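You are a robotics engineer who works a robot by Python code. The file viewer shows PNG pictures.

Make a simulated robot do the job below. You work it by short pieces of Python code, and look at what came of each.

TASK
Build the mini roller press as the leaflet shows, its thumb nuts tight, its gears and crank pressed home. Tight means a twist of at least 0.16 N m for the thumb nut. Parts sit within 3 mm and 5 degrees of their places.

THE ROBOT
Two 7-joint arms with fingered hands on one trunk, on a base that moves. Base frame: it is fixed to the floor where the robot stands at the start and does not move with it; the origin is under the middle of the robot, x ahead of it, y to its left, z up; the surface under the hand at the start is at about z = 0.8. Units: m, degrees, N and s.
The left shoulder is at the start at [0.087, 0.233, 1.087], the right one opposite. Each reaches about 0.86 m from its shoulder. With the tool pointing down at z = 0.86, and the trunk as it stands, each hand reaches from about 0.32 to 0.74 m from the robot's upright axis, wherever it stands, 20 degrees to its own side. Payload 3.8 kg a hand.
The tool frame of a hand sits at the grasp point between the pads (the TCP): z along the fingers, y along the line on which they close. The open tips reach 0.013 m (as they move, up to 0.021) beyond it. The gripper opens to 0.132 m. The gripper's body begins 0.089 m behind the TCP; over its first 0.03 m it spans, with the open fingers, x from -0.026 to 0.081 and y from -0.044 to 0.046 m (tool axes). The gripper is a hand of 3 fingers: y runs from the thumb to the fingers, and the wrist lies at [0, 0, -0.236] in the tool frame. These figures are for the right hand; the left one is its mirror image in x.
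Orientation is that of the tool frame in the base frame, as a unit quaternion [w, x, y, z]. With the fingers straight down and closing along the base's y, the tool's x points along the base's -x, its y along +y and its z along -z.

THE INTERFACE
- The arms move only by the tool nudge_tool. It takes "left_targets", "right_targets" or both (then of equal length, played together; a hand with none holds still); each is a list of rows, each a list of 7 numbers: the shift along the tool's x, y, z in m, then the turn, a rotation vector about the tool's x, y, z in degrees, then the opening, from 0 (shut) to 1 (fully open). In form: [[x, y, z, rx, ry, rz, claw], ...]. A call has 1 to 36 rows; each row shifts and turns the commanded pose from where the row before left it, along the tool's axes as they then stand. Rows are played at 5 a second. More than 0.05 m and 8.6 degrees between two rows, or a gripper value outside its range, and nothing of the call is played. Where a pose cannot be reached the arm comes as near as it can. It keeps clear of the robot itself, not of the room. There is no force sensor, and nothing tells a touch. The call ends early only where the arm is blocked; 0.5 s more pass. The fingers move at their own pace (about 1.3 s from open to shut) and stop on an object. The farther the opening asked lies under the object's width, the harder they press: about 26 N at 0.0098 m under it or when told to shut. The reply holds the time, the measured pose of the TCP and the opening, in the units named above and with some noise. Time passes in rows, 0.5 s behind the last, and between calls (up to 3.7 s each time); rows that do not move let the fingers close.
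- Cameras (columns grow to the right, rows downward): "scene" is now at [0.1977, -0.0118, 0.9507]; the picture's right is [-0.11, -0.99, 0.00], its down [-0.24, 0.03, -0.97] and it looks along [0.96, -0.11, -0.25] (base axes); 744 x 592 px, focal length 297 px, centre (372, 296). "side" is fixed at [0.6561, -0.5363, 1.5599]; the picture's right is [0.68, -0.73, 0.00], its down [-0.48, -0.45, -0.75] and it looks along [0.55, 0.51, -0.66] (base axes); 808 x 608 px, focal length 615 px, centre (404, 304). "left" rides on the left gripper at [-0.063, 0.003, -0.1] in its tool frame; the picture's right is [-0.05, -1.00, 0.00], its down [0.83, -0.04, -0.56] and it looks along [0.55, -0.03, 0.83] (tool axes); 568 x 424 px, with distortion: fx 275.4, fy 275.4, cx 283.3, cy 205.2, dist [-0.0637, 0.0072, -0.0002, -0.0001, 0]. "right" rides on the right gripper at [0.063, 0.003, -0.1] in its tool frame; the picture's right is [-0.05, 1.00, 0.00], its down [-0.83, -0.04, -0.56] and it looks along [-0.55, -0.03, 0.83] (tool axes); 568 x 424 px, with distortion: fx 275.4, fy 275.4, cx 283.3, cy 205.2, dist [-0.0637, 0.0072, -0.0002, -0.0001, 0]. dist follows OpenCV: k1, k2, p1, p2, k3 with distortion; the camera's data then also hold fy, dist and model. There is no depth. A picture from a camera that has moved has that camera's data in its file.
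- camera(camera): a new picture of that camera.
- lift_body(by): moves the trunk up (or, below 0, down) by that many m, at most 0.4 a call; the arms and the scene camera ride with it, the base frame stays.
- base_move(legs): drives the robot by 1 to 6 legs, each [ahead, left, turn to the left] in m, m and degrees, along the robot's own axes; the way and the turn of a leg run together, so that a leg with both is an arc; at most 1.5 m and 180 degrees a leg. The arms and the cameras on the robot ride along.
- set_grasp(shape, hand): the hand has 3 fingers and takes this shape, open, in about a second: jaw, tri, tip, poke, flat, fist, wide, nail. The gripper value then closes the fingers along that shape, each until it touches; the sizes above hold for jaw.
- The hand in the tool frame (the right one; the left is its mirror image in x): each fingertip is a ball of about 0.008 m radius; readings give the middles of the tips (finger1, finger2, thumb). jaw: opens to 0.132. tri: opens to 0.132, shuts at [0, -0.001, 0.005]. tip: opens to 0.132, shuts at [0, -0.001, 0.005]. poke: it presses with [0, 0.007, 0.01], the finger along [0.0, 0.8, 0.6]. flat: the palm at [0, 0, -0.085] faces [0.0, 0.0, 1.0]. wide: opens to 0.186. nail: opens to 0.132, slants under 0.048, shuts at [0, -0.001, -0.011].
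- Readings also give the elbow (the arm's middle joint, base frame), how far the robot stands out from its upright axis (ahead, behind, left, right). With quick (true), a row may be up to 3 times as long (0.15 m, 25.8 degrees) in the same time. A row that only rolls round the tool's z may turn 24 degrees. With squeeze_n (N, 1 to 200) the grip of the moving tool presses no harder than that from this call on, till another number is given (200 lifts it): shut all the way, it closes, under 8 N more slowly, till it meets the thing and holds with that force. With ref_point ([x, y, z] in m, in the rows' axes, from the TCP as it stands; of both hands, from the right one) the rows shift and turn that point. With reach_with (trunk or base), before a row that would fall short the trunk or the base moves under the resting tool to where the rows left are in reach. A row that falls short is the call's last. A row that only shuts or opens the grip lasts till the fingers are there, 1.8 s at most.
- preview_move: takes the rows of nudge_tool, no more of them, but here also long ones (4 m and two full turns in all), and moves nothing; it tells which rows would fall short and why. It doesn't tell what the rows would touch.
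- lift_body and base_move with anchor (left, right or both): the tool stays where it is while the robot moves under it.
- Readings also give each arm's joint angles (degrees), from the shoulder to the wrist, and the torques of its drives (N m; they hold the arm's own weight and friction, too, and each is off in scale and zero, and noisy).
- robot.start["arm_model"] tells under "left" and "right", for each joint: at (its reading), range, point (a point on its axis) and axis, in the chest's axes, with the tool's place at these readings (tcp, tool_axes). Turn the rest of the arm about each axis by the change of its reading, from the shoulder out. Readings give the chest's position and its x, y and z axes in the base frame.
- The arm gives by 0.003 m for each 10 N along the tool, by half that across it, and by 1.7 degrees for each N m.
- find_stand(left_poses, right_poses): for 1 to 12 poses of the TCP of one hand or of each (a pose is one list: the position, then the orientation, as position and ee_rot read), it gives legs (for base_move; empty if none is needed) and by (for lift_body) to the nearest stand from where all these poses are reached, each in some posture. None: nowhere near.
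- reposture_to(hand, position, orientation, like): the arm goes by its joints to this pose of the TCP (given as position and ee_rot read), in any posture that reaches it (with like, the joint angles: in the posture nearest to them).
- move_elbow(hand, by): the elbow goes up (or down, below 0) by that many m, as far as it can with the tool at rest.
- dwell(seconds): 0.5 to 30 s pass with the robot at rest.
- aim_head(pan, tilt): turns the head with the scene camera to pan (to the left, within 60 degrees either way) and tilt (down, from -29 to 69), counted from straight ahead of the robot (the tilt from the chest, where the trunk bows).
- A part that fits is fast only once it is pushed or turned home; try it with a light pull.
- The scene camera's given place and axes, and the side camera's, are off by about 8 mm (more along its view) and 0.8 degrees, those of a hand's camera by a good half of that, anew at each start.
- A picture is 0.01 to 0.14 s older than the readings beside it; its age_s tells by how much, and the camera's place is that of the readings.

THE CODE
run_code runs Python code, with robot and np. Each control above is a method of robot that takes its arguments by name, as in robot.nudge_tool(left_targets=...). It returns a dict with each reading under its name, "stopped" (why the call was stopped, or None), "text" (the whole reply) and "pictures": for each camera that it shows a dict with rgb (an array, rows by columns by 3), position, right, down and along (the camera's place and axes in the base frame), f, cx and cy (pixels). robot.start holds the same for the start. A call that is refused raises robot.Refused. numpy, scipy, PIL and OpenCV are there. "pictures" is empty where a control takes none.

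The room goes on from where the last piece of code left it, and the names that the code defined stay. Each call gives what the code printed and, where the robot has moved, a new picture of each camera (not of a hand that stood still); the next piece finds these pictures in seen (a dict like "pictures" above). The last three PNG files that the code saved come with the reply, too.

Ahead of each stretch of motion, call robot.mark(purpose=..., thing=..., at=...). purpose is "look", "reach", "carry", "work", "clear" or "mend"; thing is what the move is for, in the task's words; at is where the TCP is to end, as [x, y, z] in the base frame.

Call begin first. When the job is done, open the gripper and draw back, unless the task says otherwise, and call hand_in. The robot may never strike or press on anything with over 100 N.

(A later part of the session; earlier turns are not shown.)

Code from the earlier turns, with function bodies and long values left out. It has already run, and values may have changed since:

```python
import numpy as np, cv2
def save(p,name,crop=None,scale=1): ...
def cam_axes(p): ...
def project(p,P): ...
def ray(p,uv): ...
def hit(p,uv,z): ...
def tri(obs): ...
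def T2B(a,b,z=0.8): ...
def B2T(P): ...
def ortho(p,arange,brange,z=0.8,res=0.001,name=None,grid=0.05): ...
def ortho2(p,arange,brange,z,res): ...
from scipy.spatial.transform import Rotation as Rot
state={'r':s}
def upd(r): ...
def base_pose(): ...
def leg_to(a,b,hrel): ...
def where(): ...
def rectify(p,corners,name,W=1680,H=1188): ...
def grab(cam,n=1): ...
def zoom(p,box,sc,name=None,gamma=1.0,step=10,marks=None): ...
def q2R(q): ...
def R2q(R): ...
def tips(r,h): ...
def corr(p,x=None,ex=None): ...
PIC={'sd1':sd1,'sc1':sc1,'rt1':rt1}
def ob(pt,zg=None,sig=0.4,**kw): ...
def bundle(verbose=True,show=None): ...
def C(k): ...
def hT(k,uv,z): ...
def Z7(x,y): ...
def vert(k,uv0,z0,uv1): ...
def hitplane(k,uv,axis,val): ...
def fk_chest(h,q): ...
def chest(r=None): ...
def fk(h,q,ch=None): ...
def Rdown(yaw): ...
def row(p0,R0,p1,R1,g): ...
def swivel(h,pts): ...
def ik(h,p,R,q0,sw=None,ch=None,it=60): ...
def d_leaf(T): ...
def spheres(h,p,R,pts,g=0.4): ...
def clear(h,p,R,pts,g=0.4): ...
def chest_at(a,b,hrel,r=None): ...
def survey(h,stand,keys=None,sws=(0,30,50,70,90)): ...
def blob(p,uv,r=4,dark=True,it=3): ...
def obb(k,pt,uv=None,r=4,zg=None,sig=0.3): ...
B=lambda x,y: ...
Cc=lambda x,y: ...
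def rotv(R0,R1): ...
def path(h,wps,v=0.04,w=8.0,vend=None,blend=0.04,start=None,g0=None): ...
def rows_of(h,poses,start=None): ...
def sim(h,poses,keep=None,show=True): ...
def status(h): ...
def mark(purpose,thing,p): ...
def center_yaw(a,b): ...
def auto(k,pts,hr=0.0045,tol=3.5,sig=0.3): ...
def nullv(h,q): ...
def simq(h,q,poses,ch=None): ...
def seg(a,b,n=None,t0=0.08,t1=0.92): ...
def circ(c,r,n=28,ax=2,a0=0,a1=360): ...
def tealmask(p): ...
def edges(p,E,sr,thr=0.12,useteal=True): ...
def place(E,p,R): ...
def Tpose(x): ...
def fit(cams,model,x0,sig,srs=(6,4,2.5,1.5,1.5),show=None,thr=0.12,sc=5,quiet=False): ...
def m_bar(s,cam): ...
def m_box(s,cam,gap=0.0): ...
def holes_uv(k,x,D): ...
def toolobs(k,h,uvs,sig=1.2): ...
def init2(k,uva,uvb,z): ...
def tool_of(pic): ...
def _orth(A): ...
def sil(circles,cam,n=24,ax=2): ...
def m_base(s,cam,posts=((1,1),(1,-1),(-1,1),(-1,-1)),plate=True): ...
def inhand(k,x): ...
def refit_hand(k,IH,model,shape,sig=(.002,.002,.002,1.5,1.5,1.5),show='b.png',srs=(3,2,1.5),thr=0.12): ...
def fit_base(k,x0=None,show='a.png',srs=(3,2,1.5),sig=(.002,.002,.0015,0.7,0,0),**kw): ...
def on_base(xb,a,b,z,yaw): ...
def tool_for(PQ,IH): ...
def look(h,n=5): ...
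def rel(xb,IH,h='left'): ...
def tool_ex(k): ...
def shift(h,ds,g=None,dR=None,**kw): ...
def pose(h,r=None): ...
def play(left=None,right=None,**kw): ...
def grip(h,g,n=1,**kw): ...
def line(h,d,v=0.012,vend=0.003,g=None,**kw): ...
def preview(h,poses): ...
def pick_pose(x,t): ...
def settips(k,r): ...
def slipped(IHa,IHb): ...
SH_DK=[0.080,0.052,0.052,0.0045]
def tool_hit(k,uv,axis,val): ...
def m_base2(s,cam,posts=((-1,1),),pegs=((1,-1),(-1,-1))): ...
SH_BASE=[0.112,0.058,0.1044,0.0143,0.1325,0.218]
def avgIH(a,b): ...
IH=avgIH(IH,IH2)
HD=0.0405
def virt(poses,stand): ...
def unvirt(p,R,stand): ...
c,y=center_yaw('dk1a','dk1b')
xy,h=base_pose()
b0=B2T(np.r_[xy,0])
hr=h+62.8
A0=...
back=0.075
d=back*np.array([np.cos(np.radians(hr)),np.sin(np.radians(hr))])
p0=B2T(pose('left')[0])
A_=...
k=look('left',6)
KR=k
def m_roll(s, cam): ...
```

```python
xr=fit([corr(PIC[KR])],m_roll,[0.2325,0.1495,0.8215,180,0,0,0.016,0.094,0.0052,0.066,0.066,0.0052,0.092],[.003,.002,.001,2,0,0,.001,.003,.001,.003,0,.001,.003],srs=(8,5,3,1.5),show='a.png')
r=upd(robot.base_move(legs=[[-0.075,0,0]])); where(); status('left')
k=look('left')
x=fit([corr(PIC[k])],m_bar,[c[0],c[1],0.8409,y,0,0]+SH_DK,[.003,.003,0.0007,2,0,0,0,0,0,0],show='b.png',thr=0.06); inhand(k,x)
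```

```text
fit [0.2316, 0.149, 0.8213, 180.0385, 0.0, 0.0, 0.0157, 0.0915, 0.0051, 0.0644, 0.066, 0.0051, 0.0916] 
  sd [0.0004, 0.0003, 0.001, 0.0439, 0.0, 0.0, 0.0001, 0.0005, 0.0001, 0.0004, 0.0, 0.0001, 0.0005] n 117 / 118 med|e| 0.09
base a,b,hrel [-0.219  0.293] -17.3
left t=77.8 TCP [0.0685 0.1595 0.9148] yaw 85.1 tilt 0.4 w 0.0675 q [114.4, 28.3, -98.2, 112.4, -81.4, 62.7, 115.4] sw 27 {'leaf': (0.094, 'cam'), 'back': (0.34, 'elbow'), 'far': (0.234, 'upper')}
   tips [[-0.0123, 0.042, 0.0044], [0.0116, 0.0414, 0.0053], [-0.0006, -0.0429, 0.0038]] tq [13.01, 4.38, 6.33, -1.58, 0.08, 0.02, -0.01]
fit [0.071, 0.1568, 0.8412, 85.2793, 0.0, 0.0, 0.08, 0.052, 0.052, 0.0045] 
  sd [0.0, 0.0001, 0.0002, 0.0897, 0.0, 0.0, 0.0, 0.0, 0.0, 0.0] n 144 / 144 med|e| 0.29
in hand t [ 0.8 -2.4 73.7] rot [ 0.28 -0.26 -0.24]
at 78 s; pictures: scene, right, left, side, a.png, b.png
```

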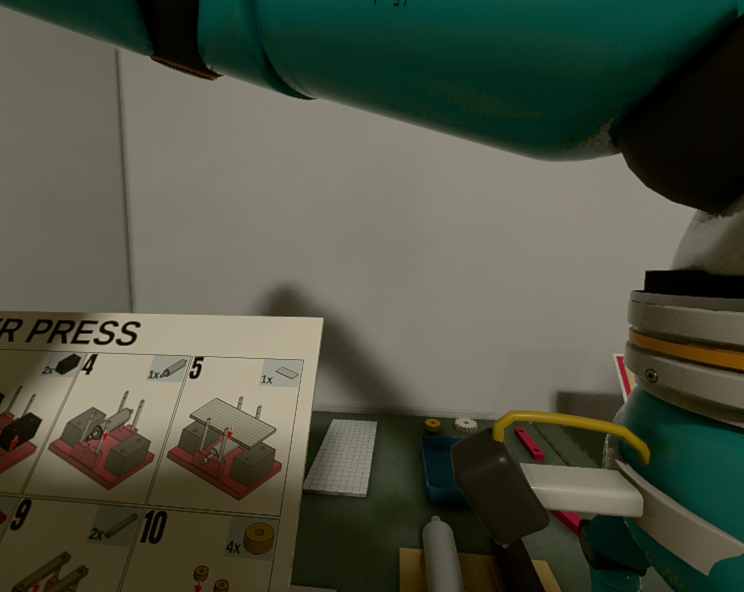

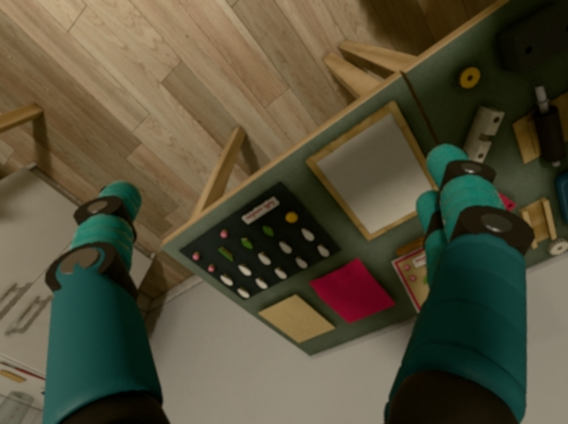

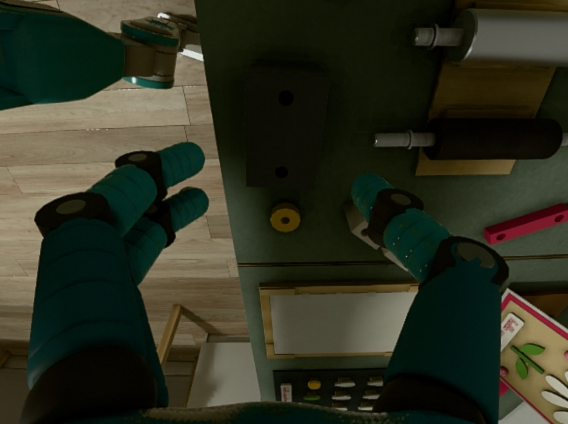

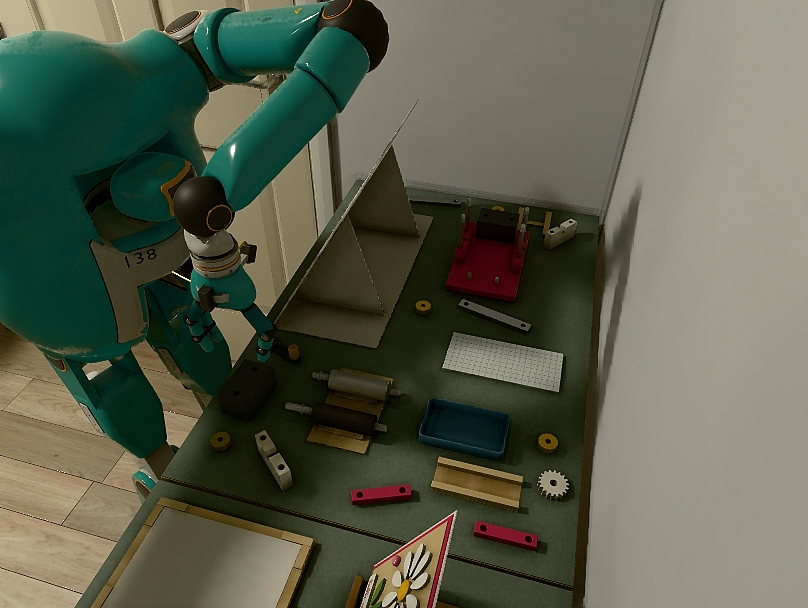

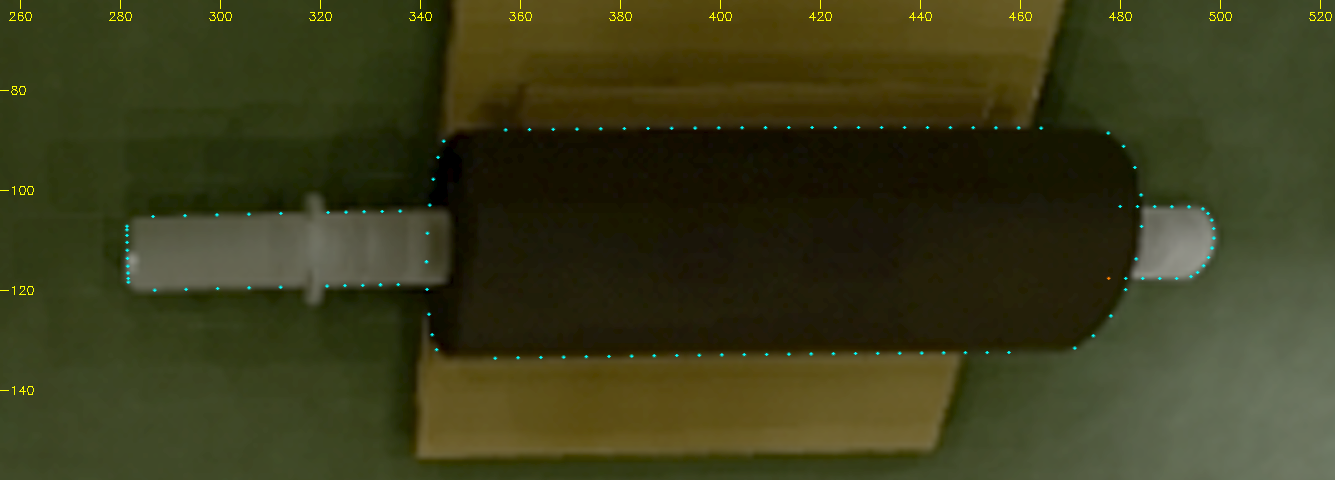

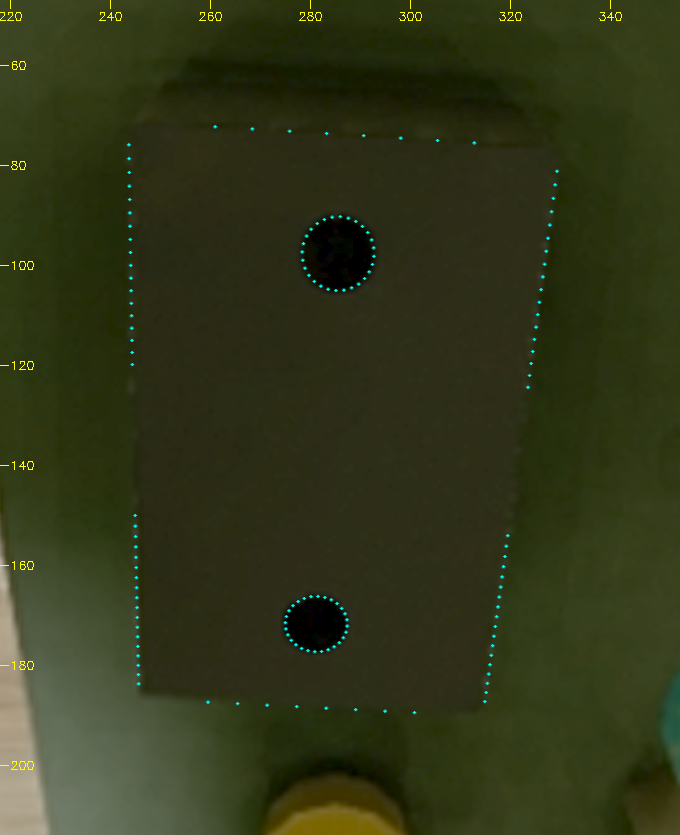

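```python
K_GREY=k
p,R=pick_pose(x,(0,0.0003,-0.0105))
play(path('left',[(p+[0,0,0.035],R,None),(p,R,None)],v=0.025,vend=0.005,blend=0.015))
grip('left',0.0,squeeze_n=20)
k1=look('left'); x1=fit([corr(PIC[k1])],m_bar,list(x[:6])+SH_DK,[.003,.003,0.001,2,0,0,0,0,0,0],srs=(8,5,3,1.5),show='a.png',thr=0.06); IH=inhand(k1,x1)
if abs(state['r']['left_width']-0.05)<0.006 and np.abs(IH[0]-[0,0,-0.0105]).max()<0.003:
    p0=B2T(pose('left')[0])
    mark('carry','second dark bed support block',T2B(0.3745,0.53,0.847))
    PL=path('left',[(T2B(p0[0],p0[1],0.905),None,None),(T2B(0.30,0.18,0.94),Rdown(130),None),(T2B(0.372,0.42,0.94),Rdown(180),None),(T2B(0.3745,0.505,0.925),None,None)],v=0.04,blend=0.04); sim('left',PL)
    play(PL)
```

```text
["left joints allow a turn about the tool's z of: [290.0, -50.0]"]
left t=79.3 TCP [0.069  0.1585 0.8317] yaw 85.4 tilt 0.2 w 0.0675 q [106.5, 22.3, -104.8, 107.5, -91.5, 57.8, 118.3] sw 27 {'leaf': (0.058, 'fore'), 'back': (0.338, 'elbow'), 'far': (0.234, 'upper')}
   tips [[-0.0123, 0.042, 0.0044], [0.0116, 0.0414, 0.0053], [-0.0006, -0.0429, 0.0038]] tq [12.77, 3.92, 5.86, -0.71, -0.05, -0.09, 0.05]
   err mm [-2.3  1.7  1. ] deg [ 0.09  0.13 -0.12]
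["left joints allow a turn about the tool's z of: [290.0, -50.0]"]
left t=80.6 TCP [0.0692 0.1586 0.8317] yaw 85.4 tilt 0.2 w 0.0468 q [106.5, 22.3, -104.8, 107.5, -91.5, 57.8, 118.4] sw 27 {'leaf': (0.058, 'fore'), 'back': (0.338, 'elbow'), 'far': (0.234, 'upper')}
   tips [[-0.0121, 0.032, 0.0045], [0.0123, 0.0322, 0.005], [0.0002, -0.0316, 0.0036]] tq [12.67, 3.71, 6.08, -0.98, -0.01, -0.06, 0.0]
   err mm [-1.6  1.4  0.7] deg [ 0.07  0.1  -0.09]
fit [0.0709, 0.1579, 0.8407, 84.9557, 0.0, 0.0, 0.08, 0.052, 0.052, 0.0045] 
  sd [0.0, 0.0001, 0.0001, 0.0795, 0.0, 0.0, 0.0, 0.0, 0.0, 0.0] n 127 / 144 med|e| 0.35
in hand t [  1.3  -0.6 -10.1] rot [ 0.07 -0.06  0.29]
sim left 18 rows; q [ 104.   75. -111.   86.  -70.   66.  132.] sw 31 maxdq 7 {'leaf': (0.061, 'cam', 4), 'back': (0.175, 'hand', 16), 'far': (0.118, 'elbow', 17)}
["left joints allow a turn about the tool's z of: [300.0, -40.0]"]
left t=84.7 TCP [0.3738 0.5055 0.9256] yaw -179.9 tilt 0.2 w 0.0464 q [103.9, 75.1, -110.8, 86.8, -70.4, 65.8, 132.5] sw 31 {'leaf': (0.105, 'cam'), 'back': (0.175, 'hand'), 'far': (0.117, 'elbow')}
   tips [[-0.0122, 0.0313, 0.0055], [0.0119, 0.0315, 0.0053], [0.0002, -0.0316, 0.0036]] tq [13.34, 2.42, 6.27, -2.66, -0.07, 0.04, 0.04]
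   err mm [-0.7  0.5  0.6] deg [ 0.16  0.04 -0.13]
at 85 s; pictures: scene, left, side, a.png
```

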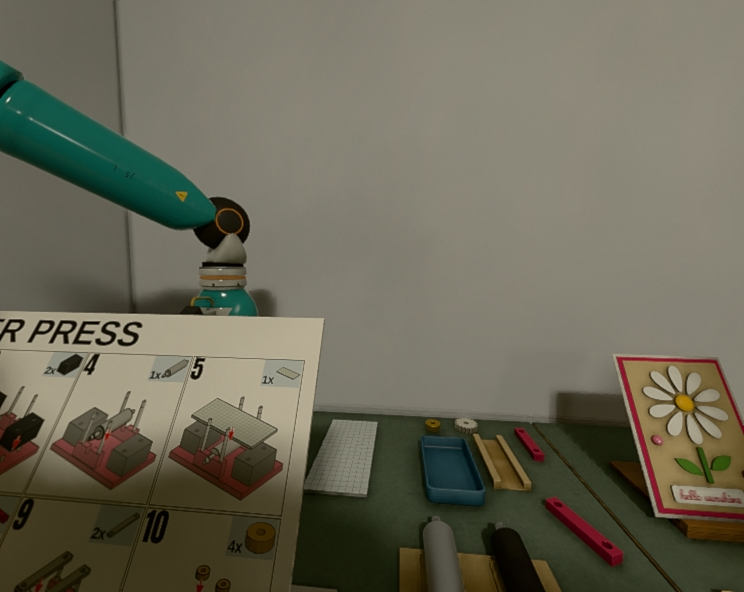

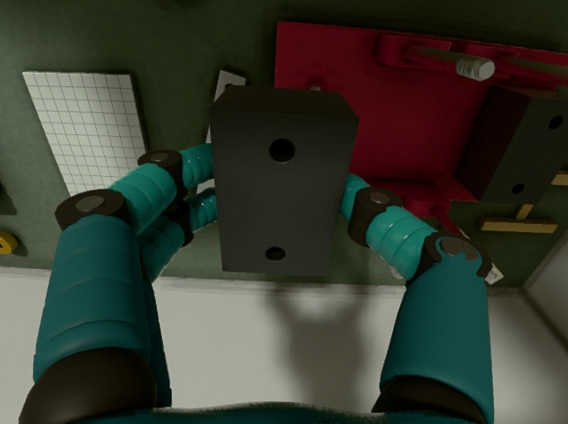

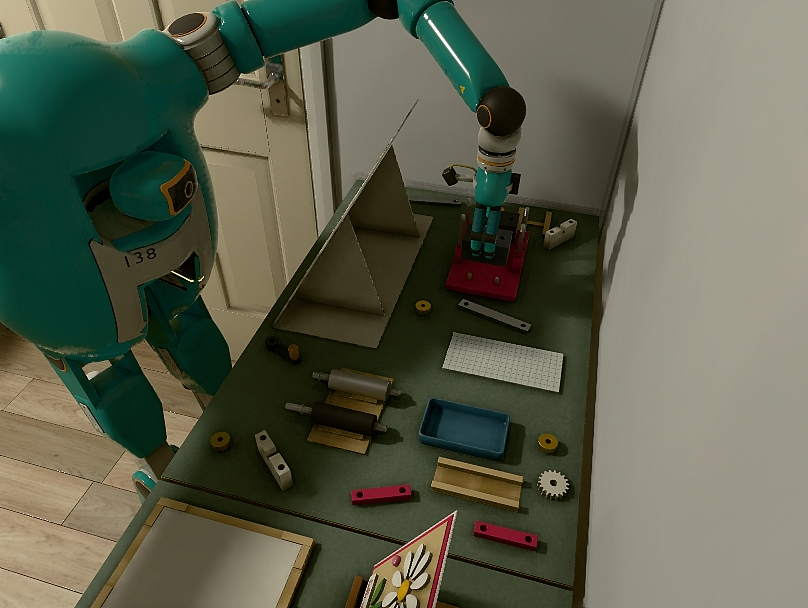

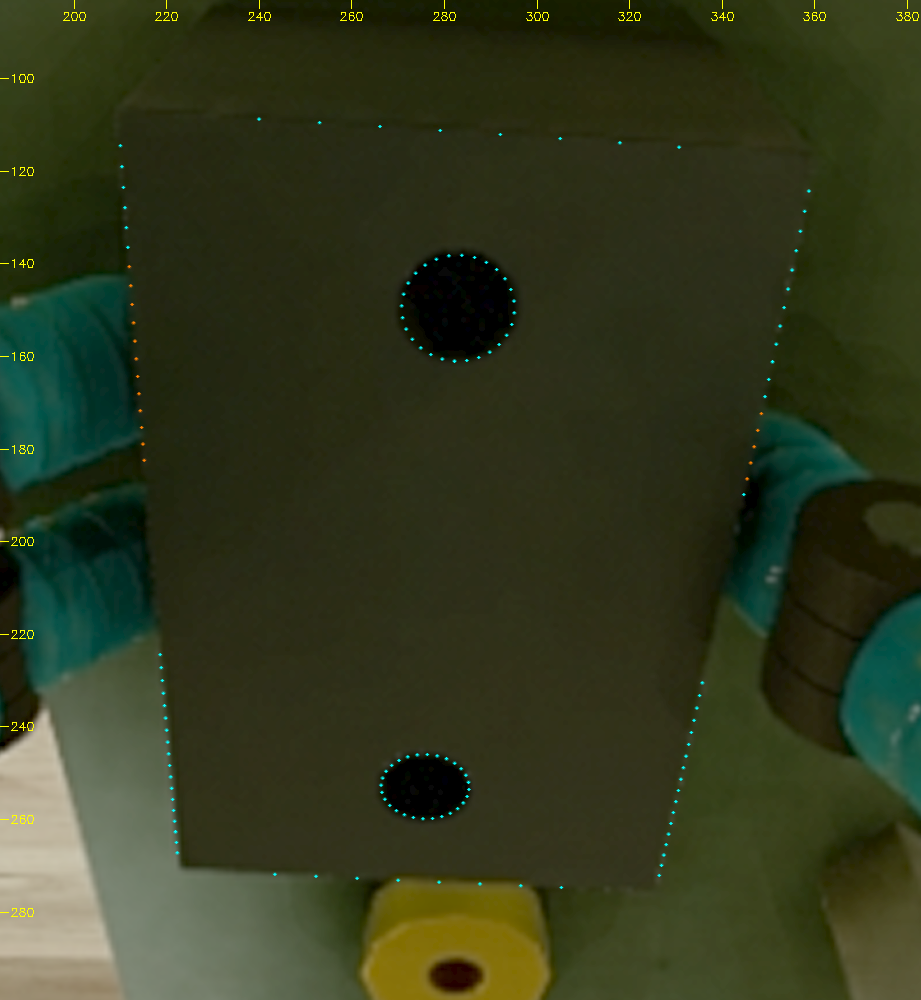

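```python
k=look('left',6)
IH2,_=refit_hand(k,IH,m_bar,SH_DK,sig=(.002,.002,.002,1.5,1,1),show=None,thr=0.08); slipped(IH,IH2); IH=avgIH(IH,IH2); IH=(IH2[0],IH[1])
PEG=[0.052,0.1603,0.012,0.0026]
mR=lambda s_,c_:m_base2(s_,c_,posts=((-1,-1),),pegs=())
xb=fit([corr(PIC[k])],mR,[0.3752,0.6098,0.8165,-0.17,0,0]+SH_BASE+PEG,[.003,.003,.001,0.2,0,0]+[0]*10,srs=(6,4,2,1.5),show='b.png')
p,R=tool_for(on_base(xb,0,-0.0801,0.012+0.004+HD,180),IH)
play(path('left',[(p+[0,0,0.03],R,None),(p,R,None)],v=0.018,vend=0.003,blend=0.015))
k=look('left',6)
xb=fit([corr(PIC[k])],mR,list(xb[:6])+SH_BASE+PEG,[.003,.003,.001,0.2,0,0]+[0]*10,srs=(6,4,2,1.5),show='a.png'); t,e=rel(xb,IH)
```

```text
fit [0.3766, 0.5043, 0.9358, 179.7189, 0.0267, -1.3194, 0.08, 0.052, 0.052, 0.0045] 
  sd [0.0001, 0.0, 0.0001, 0.0554, 0.1144, 0.3645, 0.0, 0.0, 0.0, 0.0] n 127 / 144 med|e| 0.21
in hand t [  1.5  -0.1 -10.3] rot [ 1.23 -0.19  0.14]
slip mm 0.5 deg 1.2
fit [0.3753, 0.6074, 0.8182, -0.2551, 0.0, 0.0, 0.112, 0.058, 0.1044, 0.0143, 0.1325, 0.218, 0.052, 0.1603, 0.012, 0.0026] 
  sd [0.0, 0.0001, 0.0002, 0.0544, 0.0, 0.0, 0.0, 0.0, 0.0, 0.0, 0.0, 0.0, 0.0, 0.0, 0.0, 0.0] n 63 / 104 med|e| 0.25
["left joints allow a turn about the tool's z of: [300.0, -40.0]"]
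left t=86.3 TCP [0.3721 0.5276 0.8642] yaw -180.0 tilt 0.6 w 0.0464 q [96.3, 74.5, -111.3, 85.1, -71.7, 58.5, 129.8] sw 34 {'leaf': (0.082, 'fore'), 'back': (0.177, 'hand'), 'far': (0.111, 'elbow')}
   tips [[-0.0122, 0.0313, 0.0055], [0.0119, 0.0315, 0.0053], [0.0002, -0.0316, 0.0036]] tq [12.7, 3.73, 6.12, -2.53, 0.11, -0.1, -0.02]
   err mm [-1.4  0.4 -0.1] deg [ 0.04 -0.02 -0.07]
fit [0.3769, 0.61, 0.8145, -0.1233, 0.0, 0.0, 0.112, 0.058, 0.1044, 0.0143, 0.1325, 0.218, 0.052, 0.1603, 0.012, 0.0026] 
  sd [0.0, 0.0001, 0.0001, 0.0504, 0.0, 0.0, 0.0, 0.0, 0.0, 0.0, 0.0, 0.0, 0.0, 0.0, 0.0, 0.0] n 40 / 104 med|e| 0.20
part on base mm [ -0.23 -81.05  60.02] yaw,pitch,roll [ 1.7991e+02  7.0000e-02 -9.0000e-02]
at 86 s; pictures: scene, left, side, b.png, a.png
```

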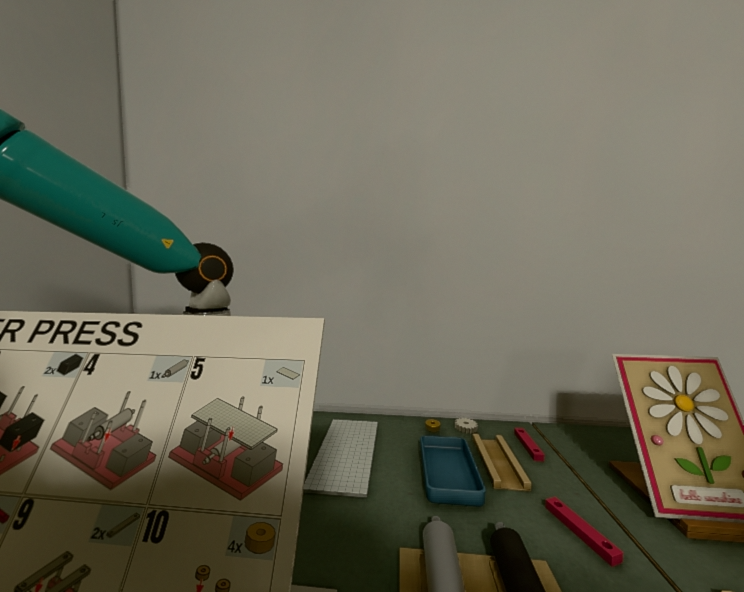

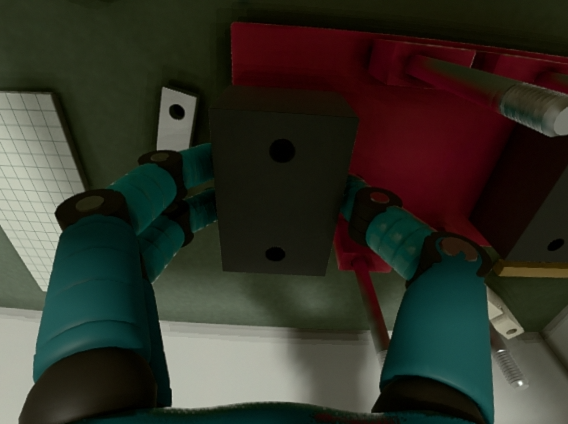

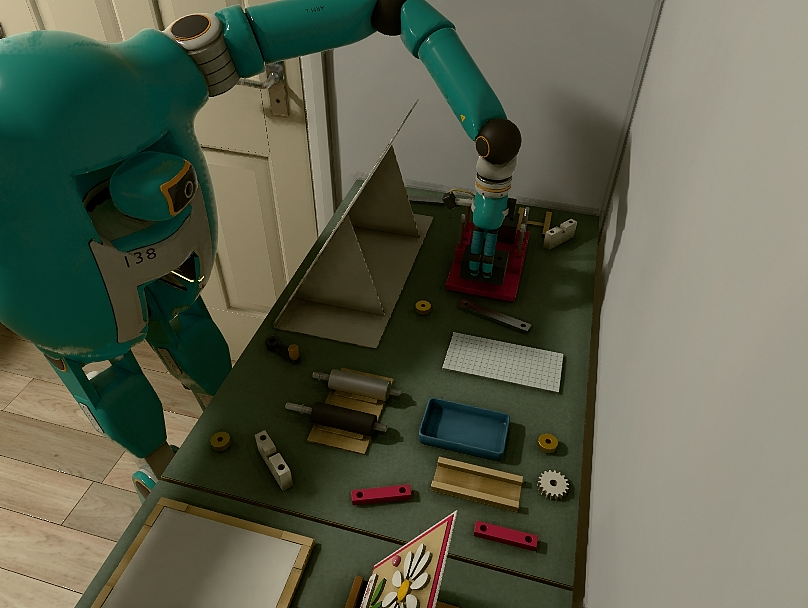

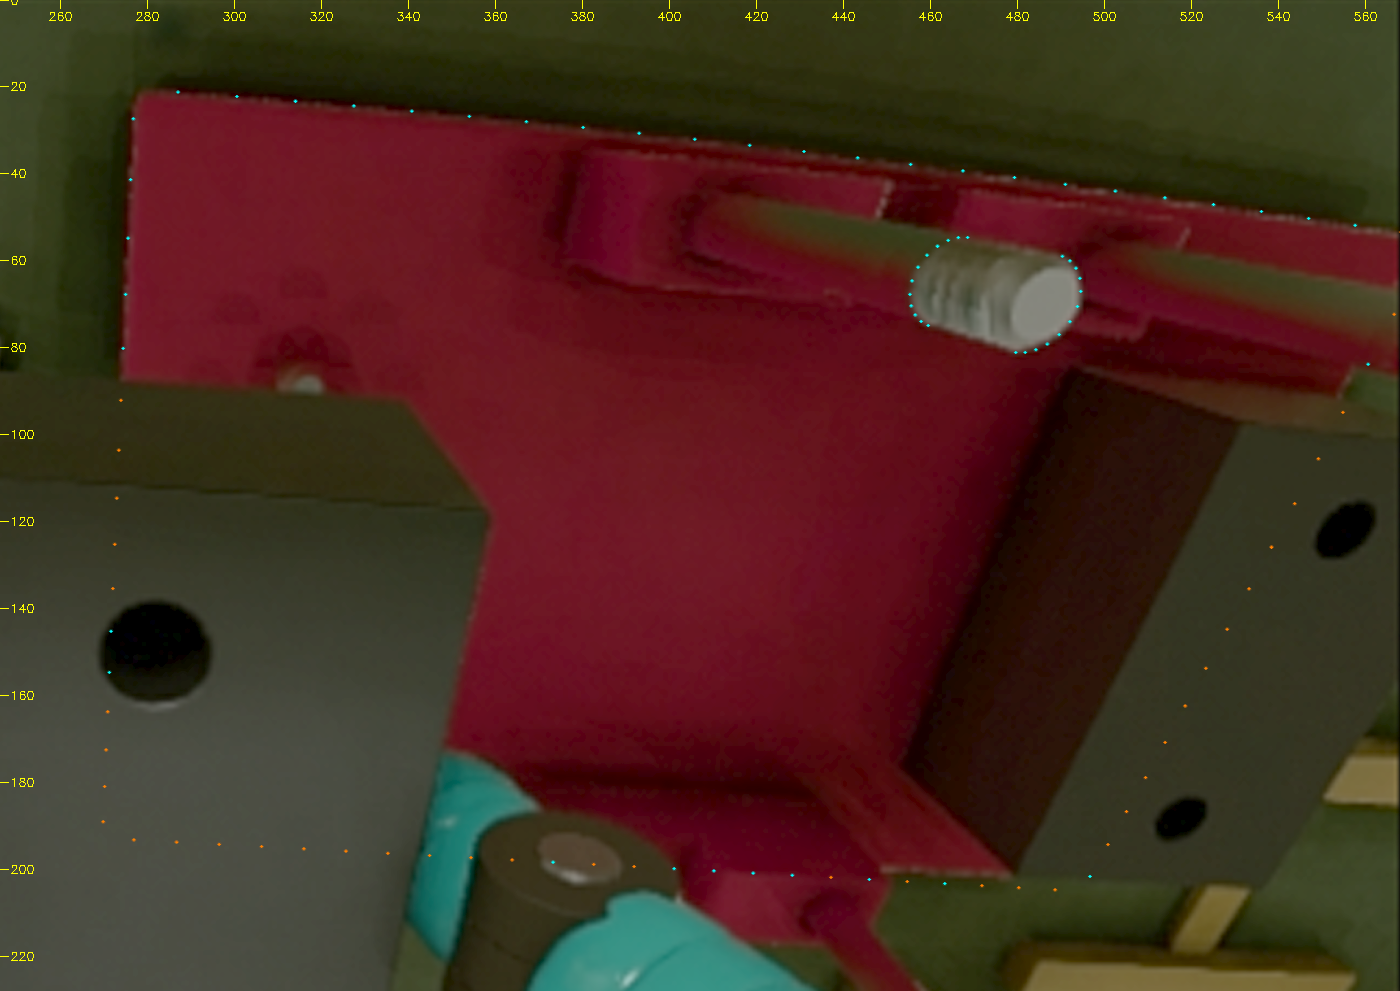

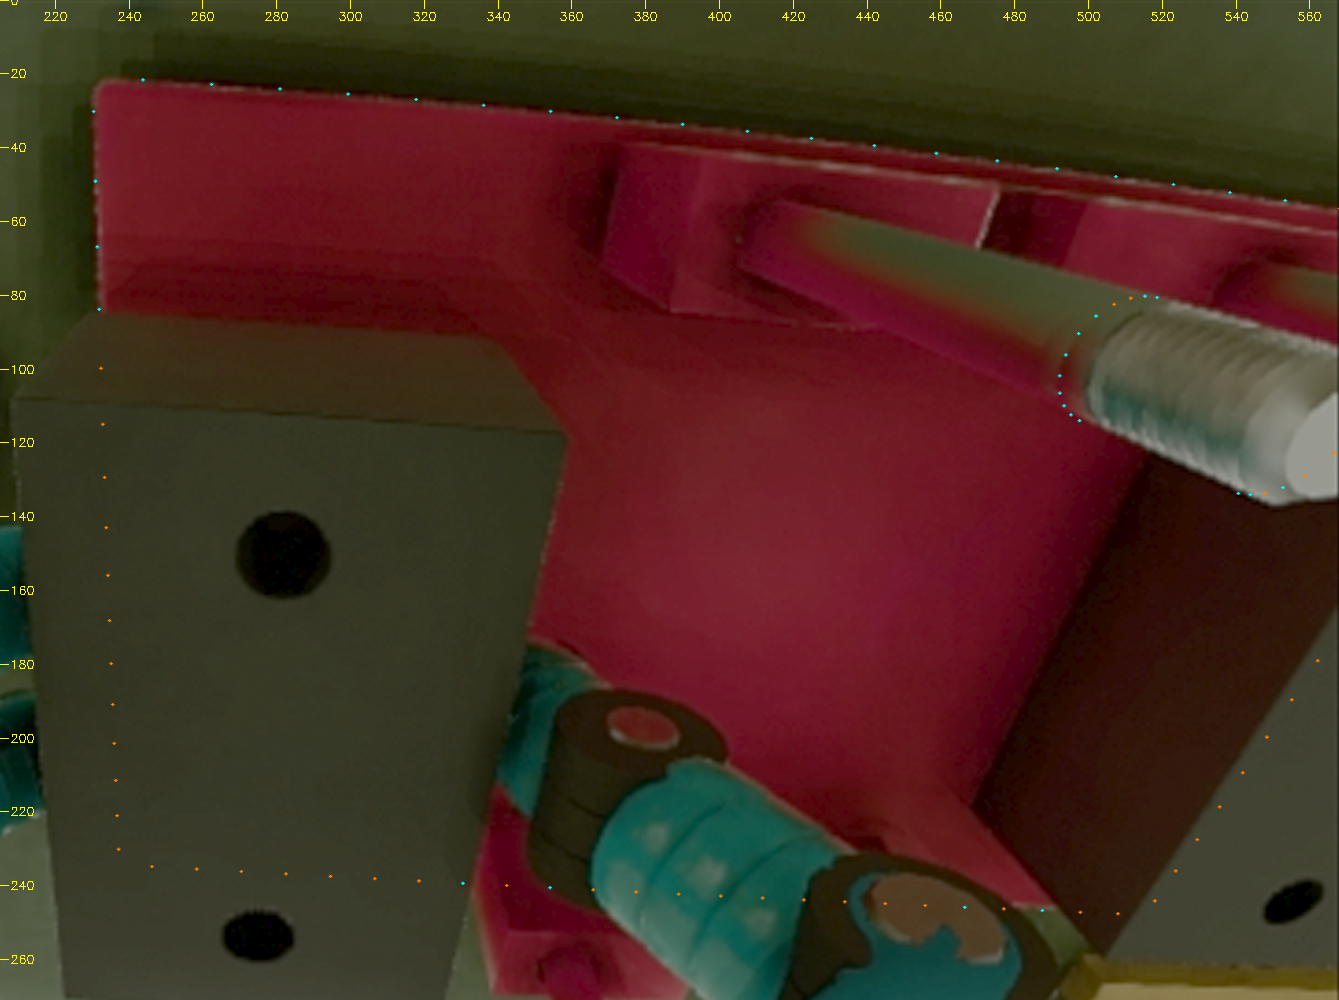

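```python
xb=fit([corr(PIC[k])],mR,[0.3769,0.6094,0.8175,-0.15,0,0]+SH_BASE+PEG,[.003,.003,.001,0.2,0,0]+[0]*10,srs=(4,2,1.5),show='a.png'); t,e=rel(xb,IH)
da,db=-t[0],-0.0801-t[1]; dz=t[2]-HD+0.0005; print(da,db,dz)
if abs(da)<0.002 and abs(db)<0.002:
    shift('left',[(0.8*da,0.8*db,-0.002),(0,0,-0.002)]+[(0,0,-(dz-0.004)/4)]*4)
    k=look('left',6); IH2,_=refit_hand(k,IH,m_bar,SH_DK,sig=(.002,.002,.002,1.5,1,1),show=None,thr=0.08); slipped(IH,IH2)
```

```text
fit [0.3768, 0.6104, 0.8168, -0.1193, 0.0, 0.0, 0.112, 0.058, 0.1044, 0.0143, 0.1325, 0.218, 0.052, 0.1603, 0.012, 0.0026] 
  sd [0.0, 0.0001, 0.0001, 0.0516, 0.0, 0.0, 0.0, 0.0, 0.0, 0.0, 0.0, 0.0, 0.0, 0.0, 0.0, 0.0] n 41 / 104 med|e| 0.18
part on base mm [ -0.19 -81.5   57.73] yaw,pitch,roll [ 1.7991e+02  7.0000e-02 -9.0000e-02]
0.00019323886476663583 0.001402534726156951 0.017734740930600047
["left joints allow a turn about the tool's z of: [300.0, -40.0]"]
left t=87.8 TCP [0.3724 0.5288 0.8468] yaw -180.0 tilt 0.6 w 0.0464 q [94.4, 73.5, -111.4, 84.1, -72.1, 56.7, 129.6] sw 35 {'leaf': (0.073, 'fore'), 'back': (0.177, 'hand'), 'far': (0.114, 'elbow')}
   tips [[-0.0122, 0.0313, 0.0055], [0.0119, 0.0315, 0.0053], [0.0002, -0.0316, 0.0036]] tq [12.58, 3.85, 5.85, -2.15, 0.11, -0.15, 0.02]
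   err mm [-2.8 -1.   0.3] deg [-0.05 -0.09 -0.02]
fit [0.3745, 0.5292, 0.8597, 179.915, -0.3333, -0.244, 0.08, 0.052, 0.052, 0.0045] 
  sd [0.0001, 0.0, 0.0001, 0.0594, 0.1183, 0.3689, 0.0, 0.0, 0.0, 0.0] n 130 / 144 med|e| 0.23
in hand t [  1.3  -0.2 -10.8] rot [ 0.9  -0.55 -0.  ]
slip mm 0.5 deg 0.5
at 88 s; pictures: scene, left, side, a.png
```

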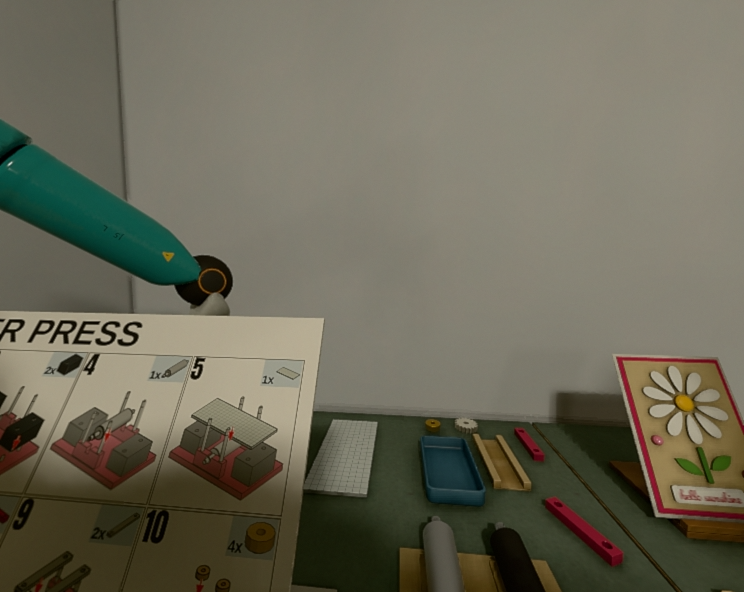

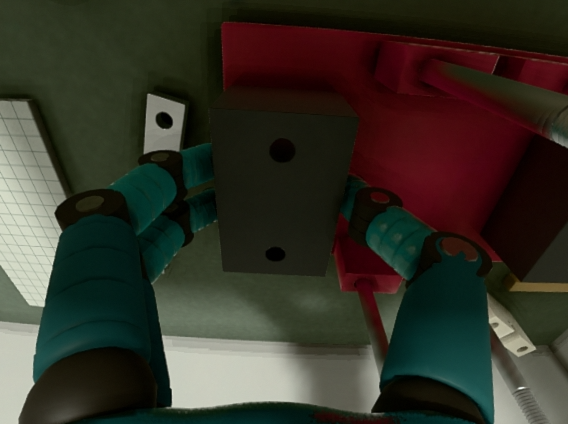

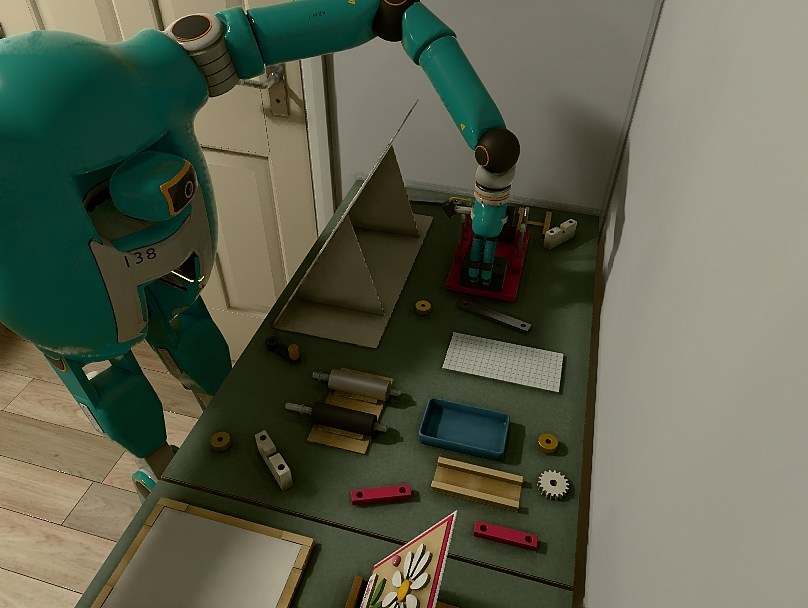

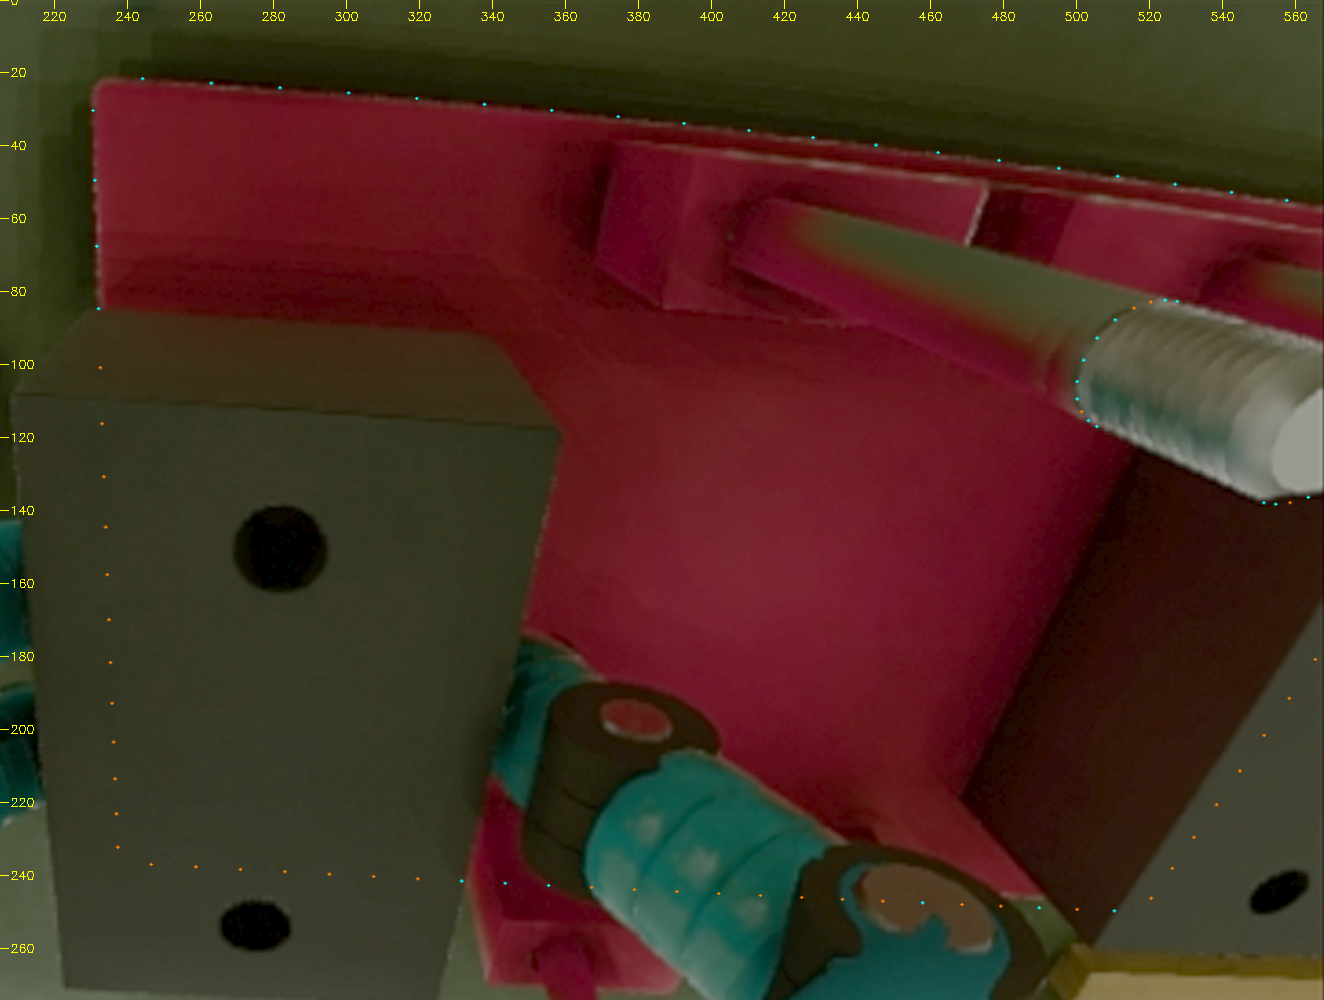

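```python
xg=fit([corr(PIC[K_GREY])],m_roll,[0.2325,0.217,0.8213,180,0,0,0.0157,0.0915,0.0051,0.0644,0.066,0.0051,0.077],[.003,.003,.0005,2,0,0,.0005,0,.0005,0,0,.001,.003],srs=(8,5,3,1.5),show='a.png')
p0=B2T(pose('left')[0]); mark('clear','second dark bed support block',T2B(p0[0],p0[1],0.9))
grip('left',0.49)
mark('reach','grey roller',T2B(xg[0],xg[1],0.8255))
PL=path('left',[(T2B(p0[0],p0[1],0.91),None,None),(T2B(0.36,0.33,0.92),None,None),(T2B(xg[0]+0.03,xg[1],0.91),Rdown(180),0.36),(T2B(xg[0],xg[1],0.88),None,None)],blend=0.03); sim('left',PL)
play(PL)
k=look('left'); SH_GREY=[0.0157,0.0915,0.0051,0.0644,0.066,0.0051,0.077]
x=fit([corr(PIC[k])],m_roll,list(xg),[.003,.003,.001,2,0,0,.0005,0.001,0,0,0,0,.002],srs=(8,5,3,1.5),show='b.png'); inhand(k,x)
```

```text
fit [0.2303, 0.2167, 0.8212, 181.3073, 0.0, 0.0, 0.0143, 0.0915, 0.0051, 0.0644, 0.066, 0.0051, 0.0727] 
  sd [0.0004, 0.0001, 0.0005, 0.0853, 0.0, 0.0, 0.0001, 0.0, 0.0001, 0.0, 0.0, 0.0001, 0.0003] n 79 / 118 med|e| 0.56
["left joints allow a turn about the tool's z of: [300.0, -40.0]"]
left t=89.0 TCP [0.3724 0.5288 0.8467] yaw -180.0 tilt 0.6 w 0.0639 q [94.4, 73.5, -111.4, 84.1, -72.0, 56.7, 129.6] sw 35 {'leaf': (0.074, 'fore'), 'back': (0.177, 'hand'), 'far': (0.114, 'elbow')}
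   tips [[-0.0122, 0.0397, 0.0054], [0.0122, 0.0403, 0.0049], [0.0004, -0.0407, 0.0039]] tq [12.72, 4.62, 5.63, -2.32, 0.03, -0.04, 0.0]
   err mm [-0.9 -0.1 -2.1] deg [ 0.05 -0.11 -0.11]
sim left 14 rows; q [ 121.   33. -126.   95.  -60.   45.  172.] sw 52 maxdq 11 {'leaf': (0.061, 'cam', 9), 'back': (0.176, 'hand', 0), 'far': (0.107, 'elbow', 1)}
["left joints allow a turn about the tool's z of: [350.0, -20.0]"]
left t=92.3 TCP [0.2294 0.2147 0.88  ] yaw -180.0 tilt 0.3 w 0.0477 q [121.0, 33.5, -124.7, 95.4, -60.6, 46.1, 172.4] sw 50 {'leaf': (0.065, 'hand'), 'back': (0.316, 'fore'), 'far': (0.234, 'upper')}
   tips [[-0.0121, 0.033, 0.0052], [0.0126, 0.0318, 0.005], [0.0003, -0.0316, 0.0045]] tq [13.96, 4.6, 4.82, -3.3, 0.02, 0.03, -0.04]
   err mm [-0.9 -2.   0. ] deg [-0.02 -0.26 -0.03]
fit [0.2317, 0.2168, 0.8221, 179.8192, 0.0, 0.0, 0.0157, 0.0921, 0.0051, 0.0644, 0.066, 0.0051, 0.0727] 
  sd [0.0002, 0.0, 0.0004, 0.0433, 0.0, 0.0, 0.0001, 0.0003, 0.0, 0.0, 0.0, 0.0, 0.0003] n 115 / 118 med|e| 0.18
in hand t [ 1.5 -1.1 58.9] rot [-0.09  0.3   0.25]
at 92 s; pictures: scene, left, side, a.png, b.png
```

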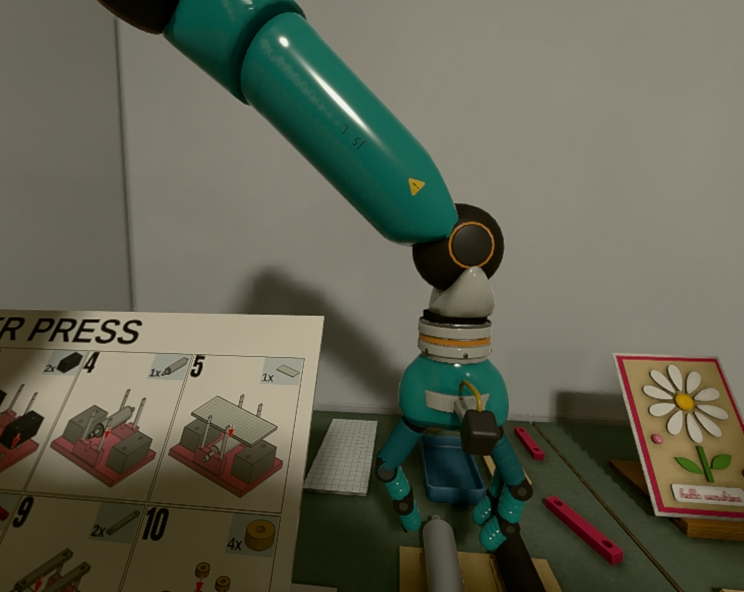

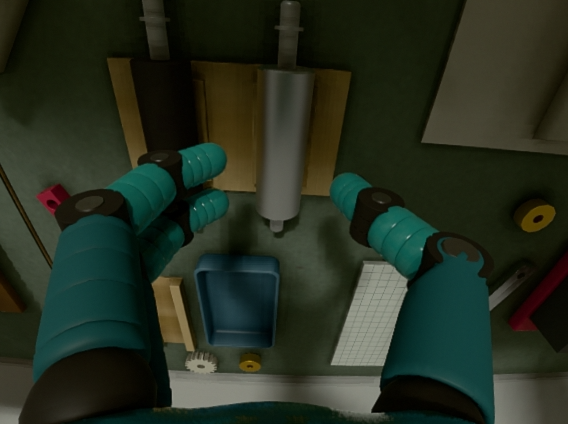

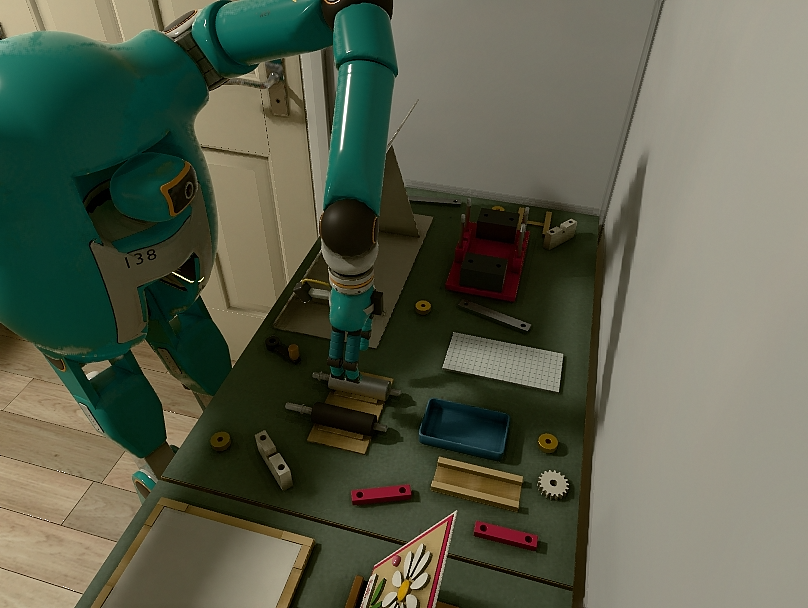

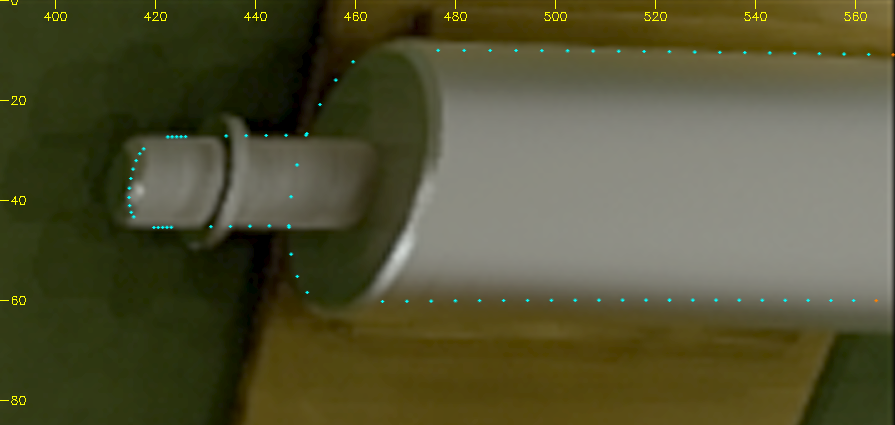

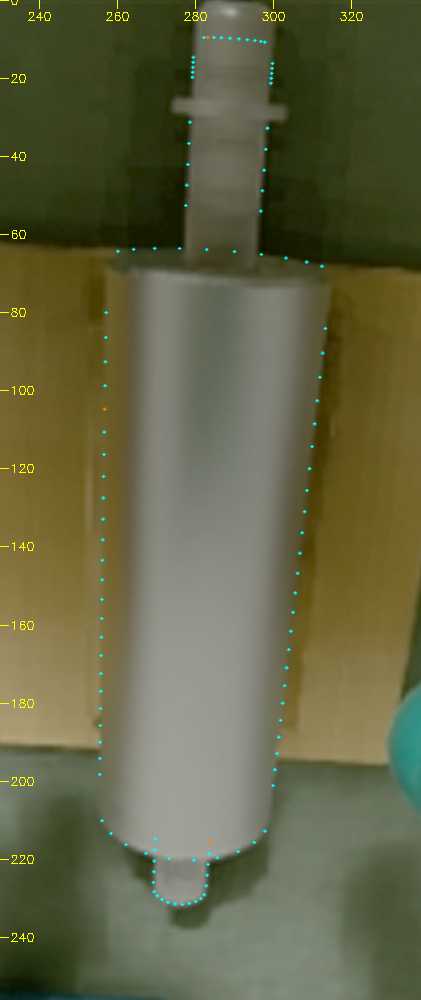

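```python
def m_roll2(s,cam):
    E=[m_roll(s[:7],cam)]; c0,c1,rc=s[7:10]
    for xx in(c0,c1):
        for sy in(1,-1): E.append(seg((xx,sy*0.0056,0),(xx,sy*(rc-0.0006),0),3,0,1))
    return np.vstack(E)
x=fit([corr(PIC[k])],m_roll2,list(x[:6])+[0.0157,0.092,0.0051,0.0644,0.066,0.0051,0.078,0.0645,0.0665,0.0075],[.003,.003,.001,2,0,0,0,0,0,.001,0,0,.002,.001,.001,0],srs=(3,2,1.5),show='b.png'); SH_GREY=list(x[6:])
p,R=pick_pose(x,(0,0.0,0.0042))
PL=path('left',[(p+[0,0,0.025],R,None),(p,R,None)],v=0.02,vend=0.005,blend=0.01); sim('left',PL)
if preview('left',PL):
    play(PL); grip('left',0.0,squeeze_n=20)
    k1=look('left'); x1=fit([corr(PIC[k1])],m_roll2,list(x),[.003,.003,0.002,2,0.5,0]+[0]*10,srs=(6,4,2,1.5),show='a.png'); IH=inhand(k1,x1)
```

```text
fit [0.2316, 0.2168, 0.8221, 179.834, 0.0, 0.0, 0.0157, 0.092, 0.0051, 0.0646, 0.066, 0.0051, 0.078, 0.0639, 0.0658, 0.0075] 
  sd [0.0001, 0.0, 0.0002, 0.0433, 0.0, 0.0, 0.0, 0.0, 0.0, 0.0002, 0.0, 0.0, 0.002, 0.0001, 0.0001, 0.0] n 117 / 130 med|e| 0.14
sim left 5 rows; q [ 118.   28. -131.   93.  -60.   38.  172.] sw 56 maxdq 2 {'leaf': (0.033, 'fore', 4), 'back': (0.317, 'fore', 0), 'far': (0.234, 'upper', 1)}
preview: every row is in reach
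["left joints allow a turn about the tool's z of: [350.0, -20.0]"]
left t=93.8 TCP [0.2305 0.217  0.8251] yaw -179.9 tilt 0.0 w 0.0475 q [117.0, 28.2, -129.6, 92.3, -61.7, 39.2, 173.2] sw 54 {'leaf': (0.031, 'fore'), 'back': (0.317, 'fore'), 'far': (0.234, 'upper')}
   tips [[-0.0121, 0.033, 0.0052], [0.0126, 0.0318, 0.005], [0.0003, -0.0316, 0.0045]] tq [14.91, 4.89, 3.79, -2.51, -0.06, -0.14, 0.04]
   err mm [-1.1  0.2 -1.2] deg [ 0.    0.   -0.29]
["left joints allow a turn about the tool's z of: [350.0, -20.0]"]
left t=95.3 TCP [0.2299 0.2176 0.825 ] yaw -179.9 tilt 0.0 w 0.0286 q [117.0, 28.1, -129.6, 92.2, -61.7, 39.3, 173.2] sw 55 {'leaf': (0.032, 'fore'), 'back': (0.317, 'fore'), 'far': (0.234, 'upper')}
   tips [[-0.0123, 0.0217, 0.0047], [0.012, 0.021, 0.0053], [-0.0002, -0.0232, 0.0031]] tq [14.57, 4.33, 3.65, -3.05, 0.0, 0.19, -0.01]
   err mm [-1.5  0.7 -1. ] deg [ 0.    0.   -0.22]
fit [0.2332, 0.217, 0.8215, 179.9583, -0.4229, 0.0, 0.0157, 0.092, 0.0051, 0.0646, 0.066, 0.0051, 0.078, 0.0639, 0.0658, 0.0075] 
  sd [0.0, 0.0, 0.0002, 0.0482, 0.2045, 0.0, 0.0, 0.0, 0.0, 0.0, 0.0, 0.0, 0.0, 0.0, 0.0, 0.0] n 87 / 130 med|e| 0.18
in hand t [ 0.1 -1.   3.9] rot [-0.06 -0.56  0.19]
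at 95 s; pictures: scene, left, side, b.png, a.png
```

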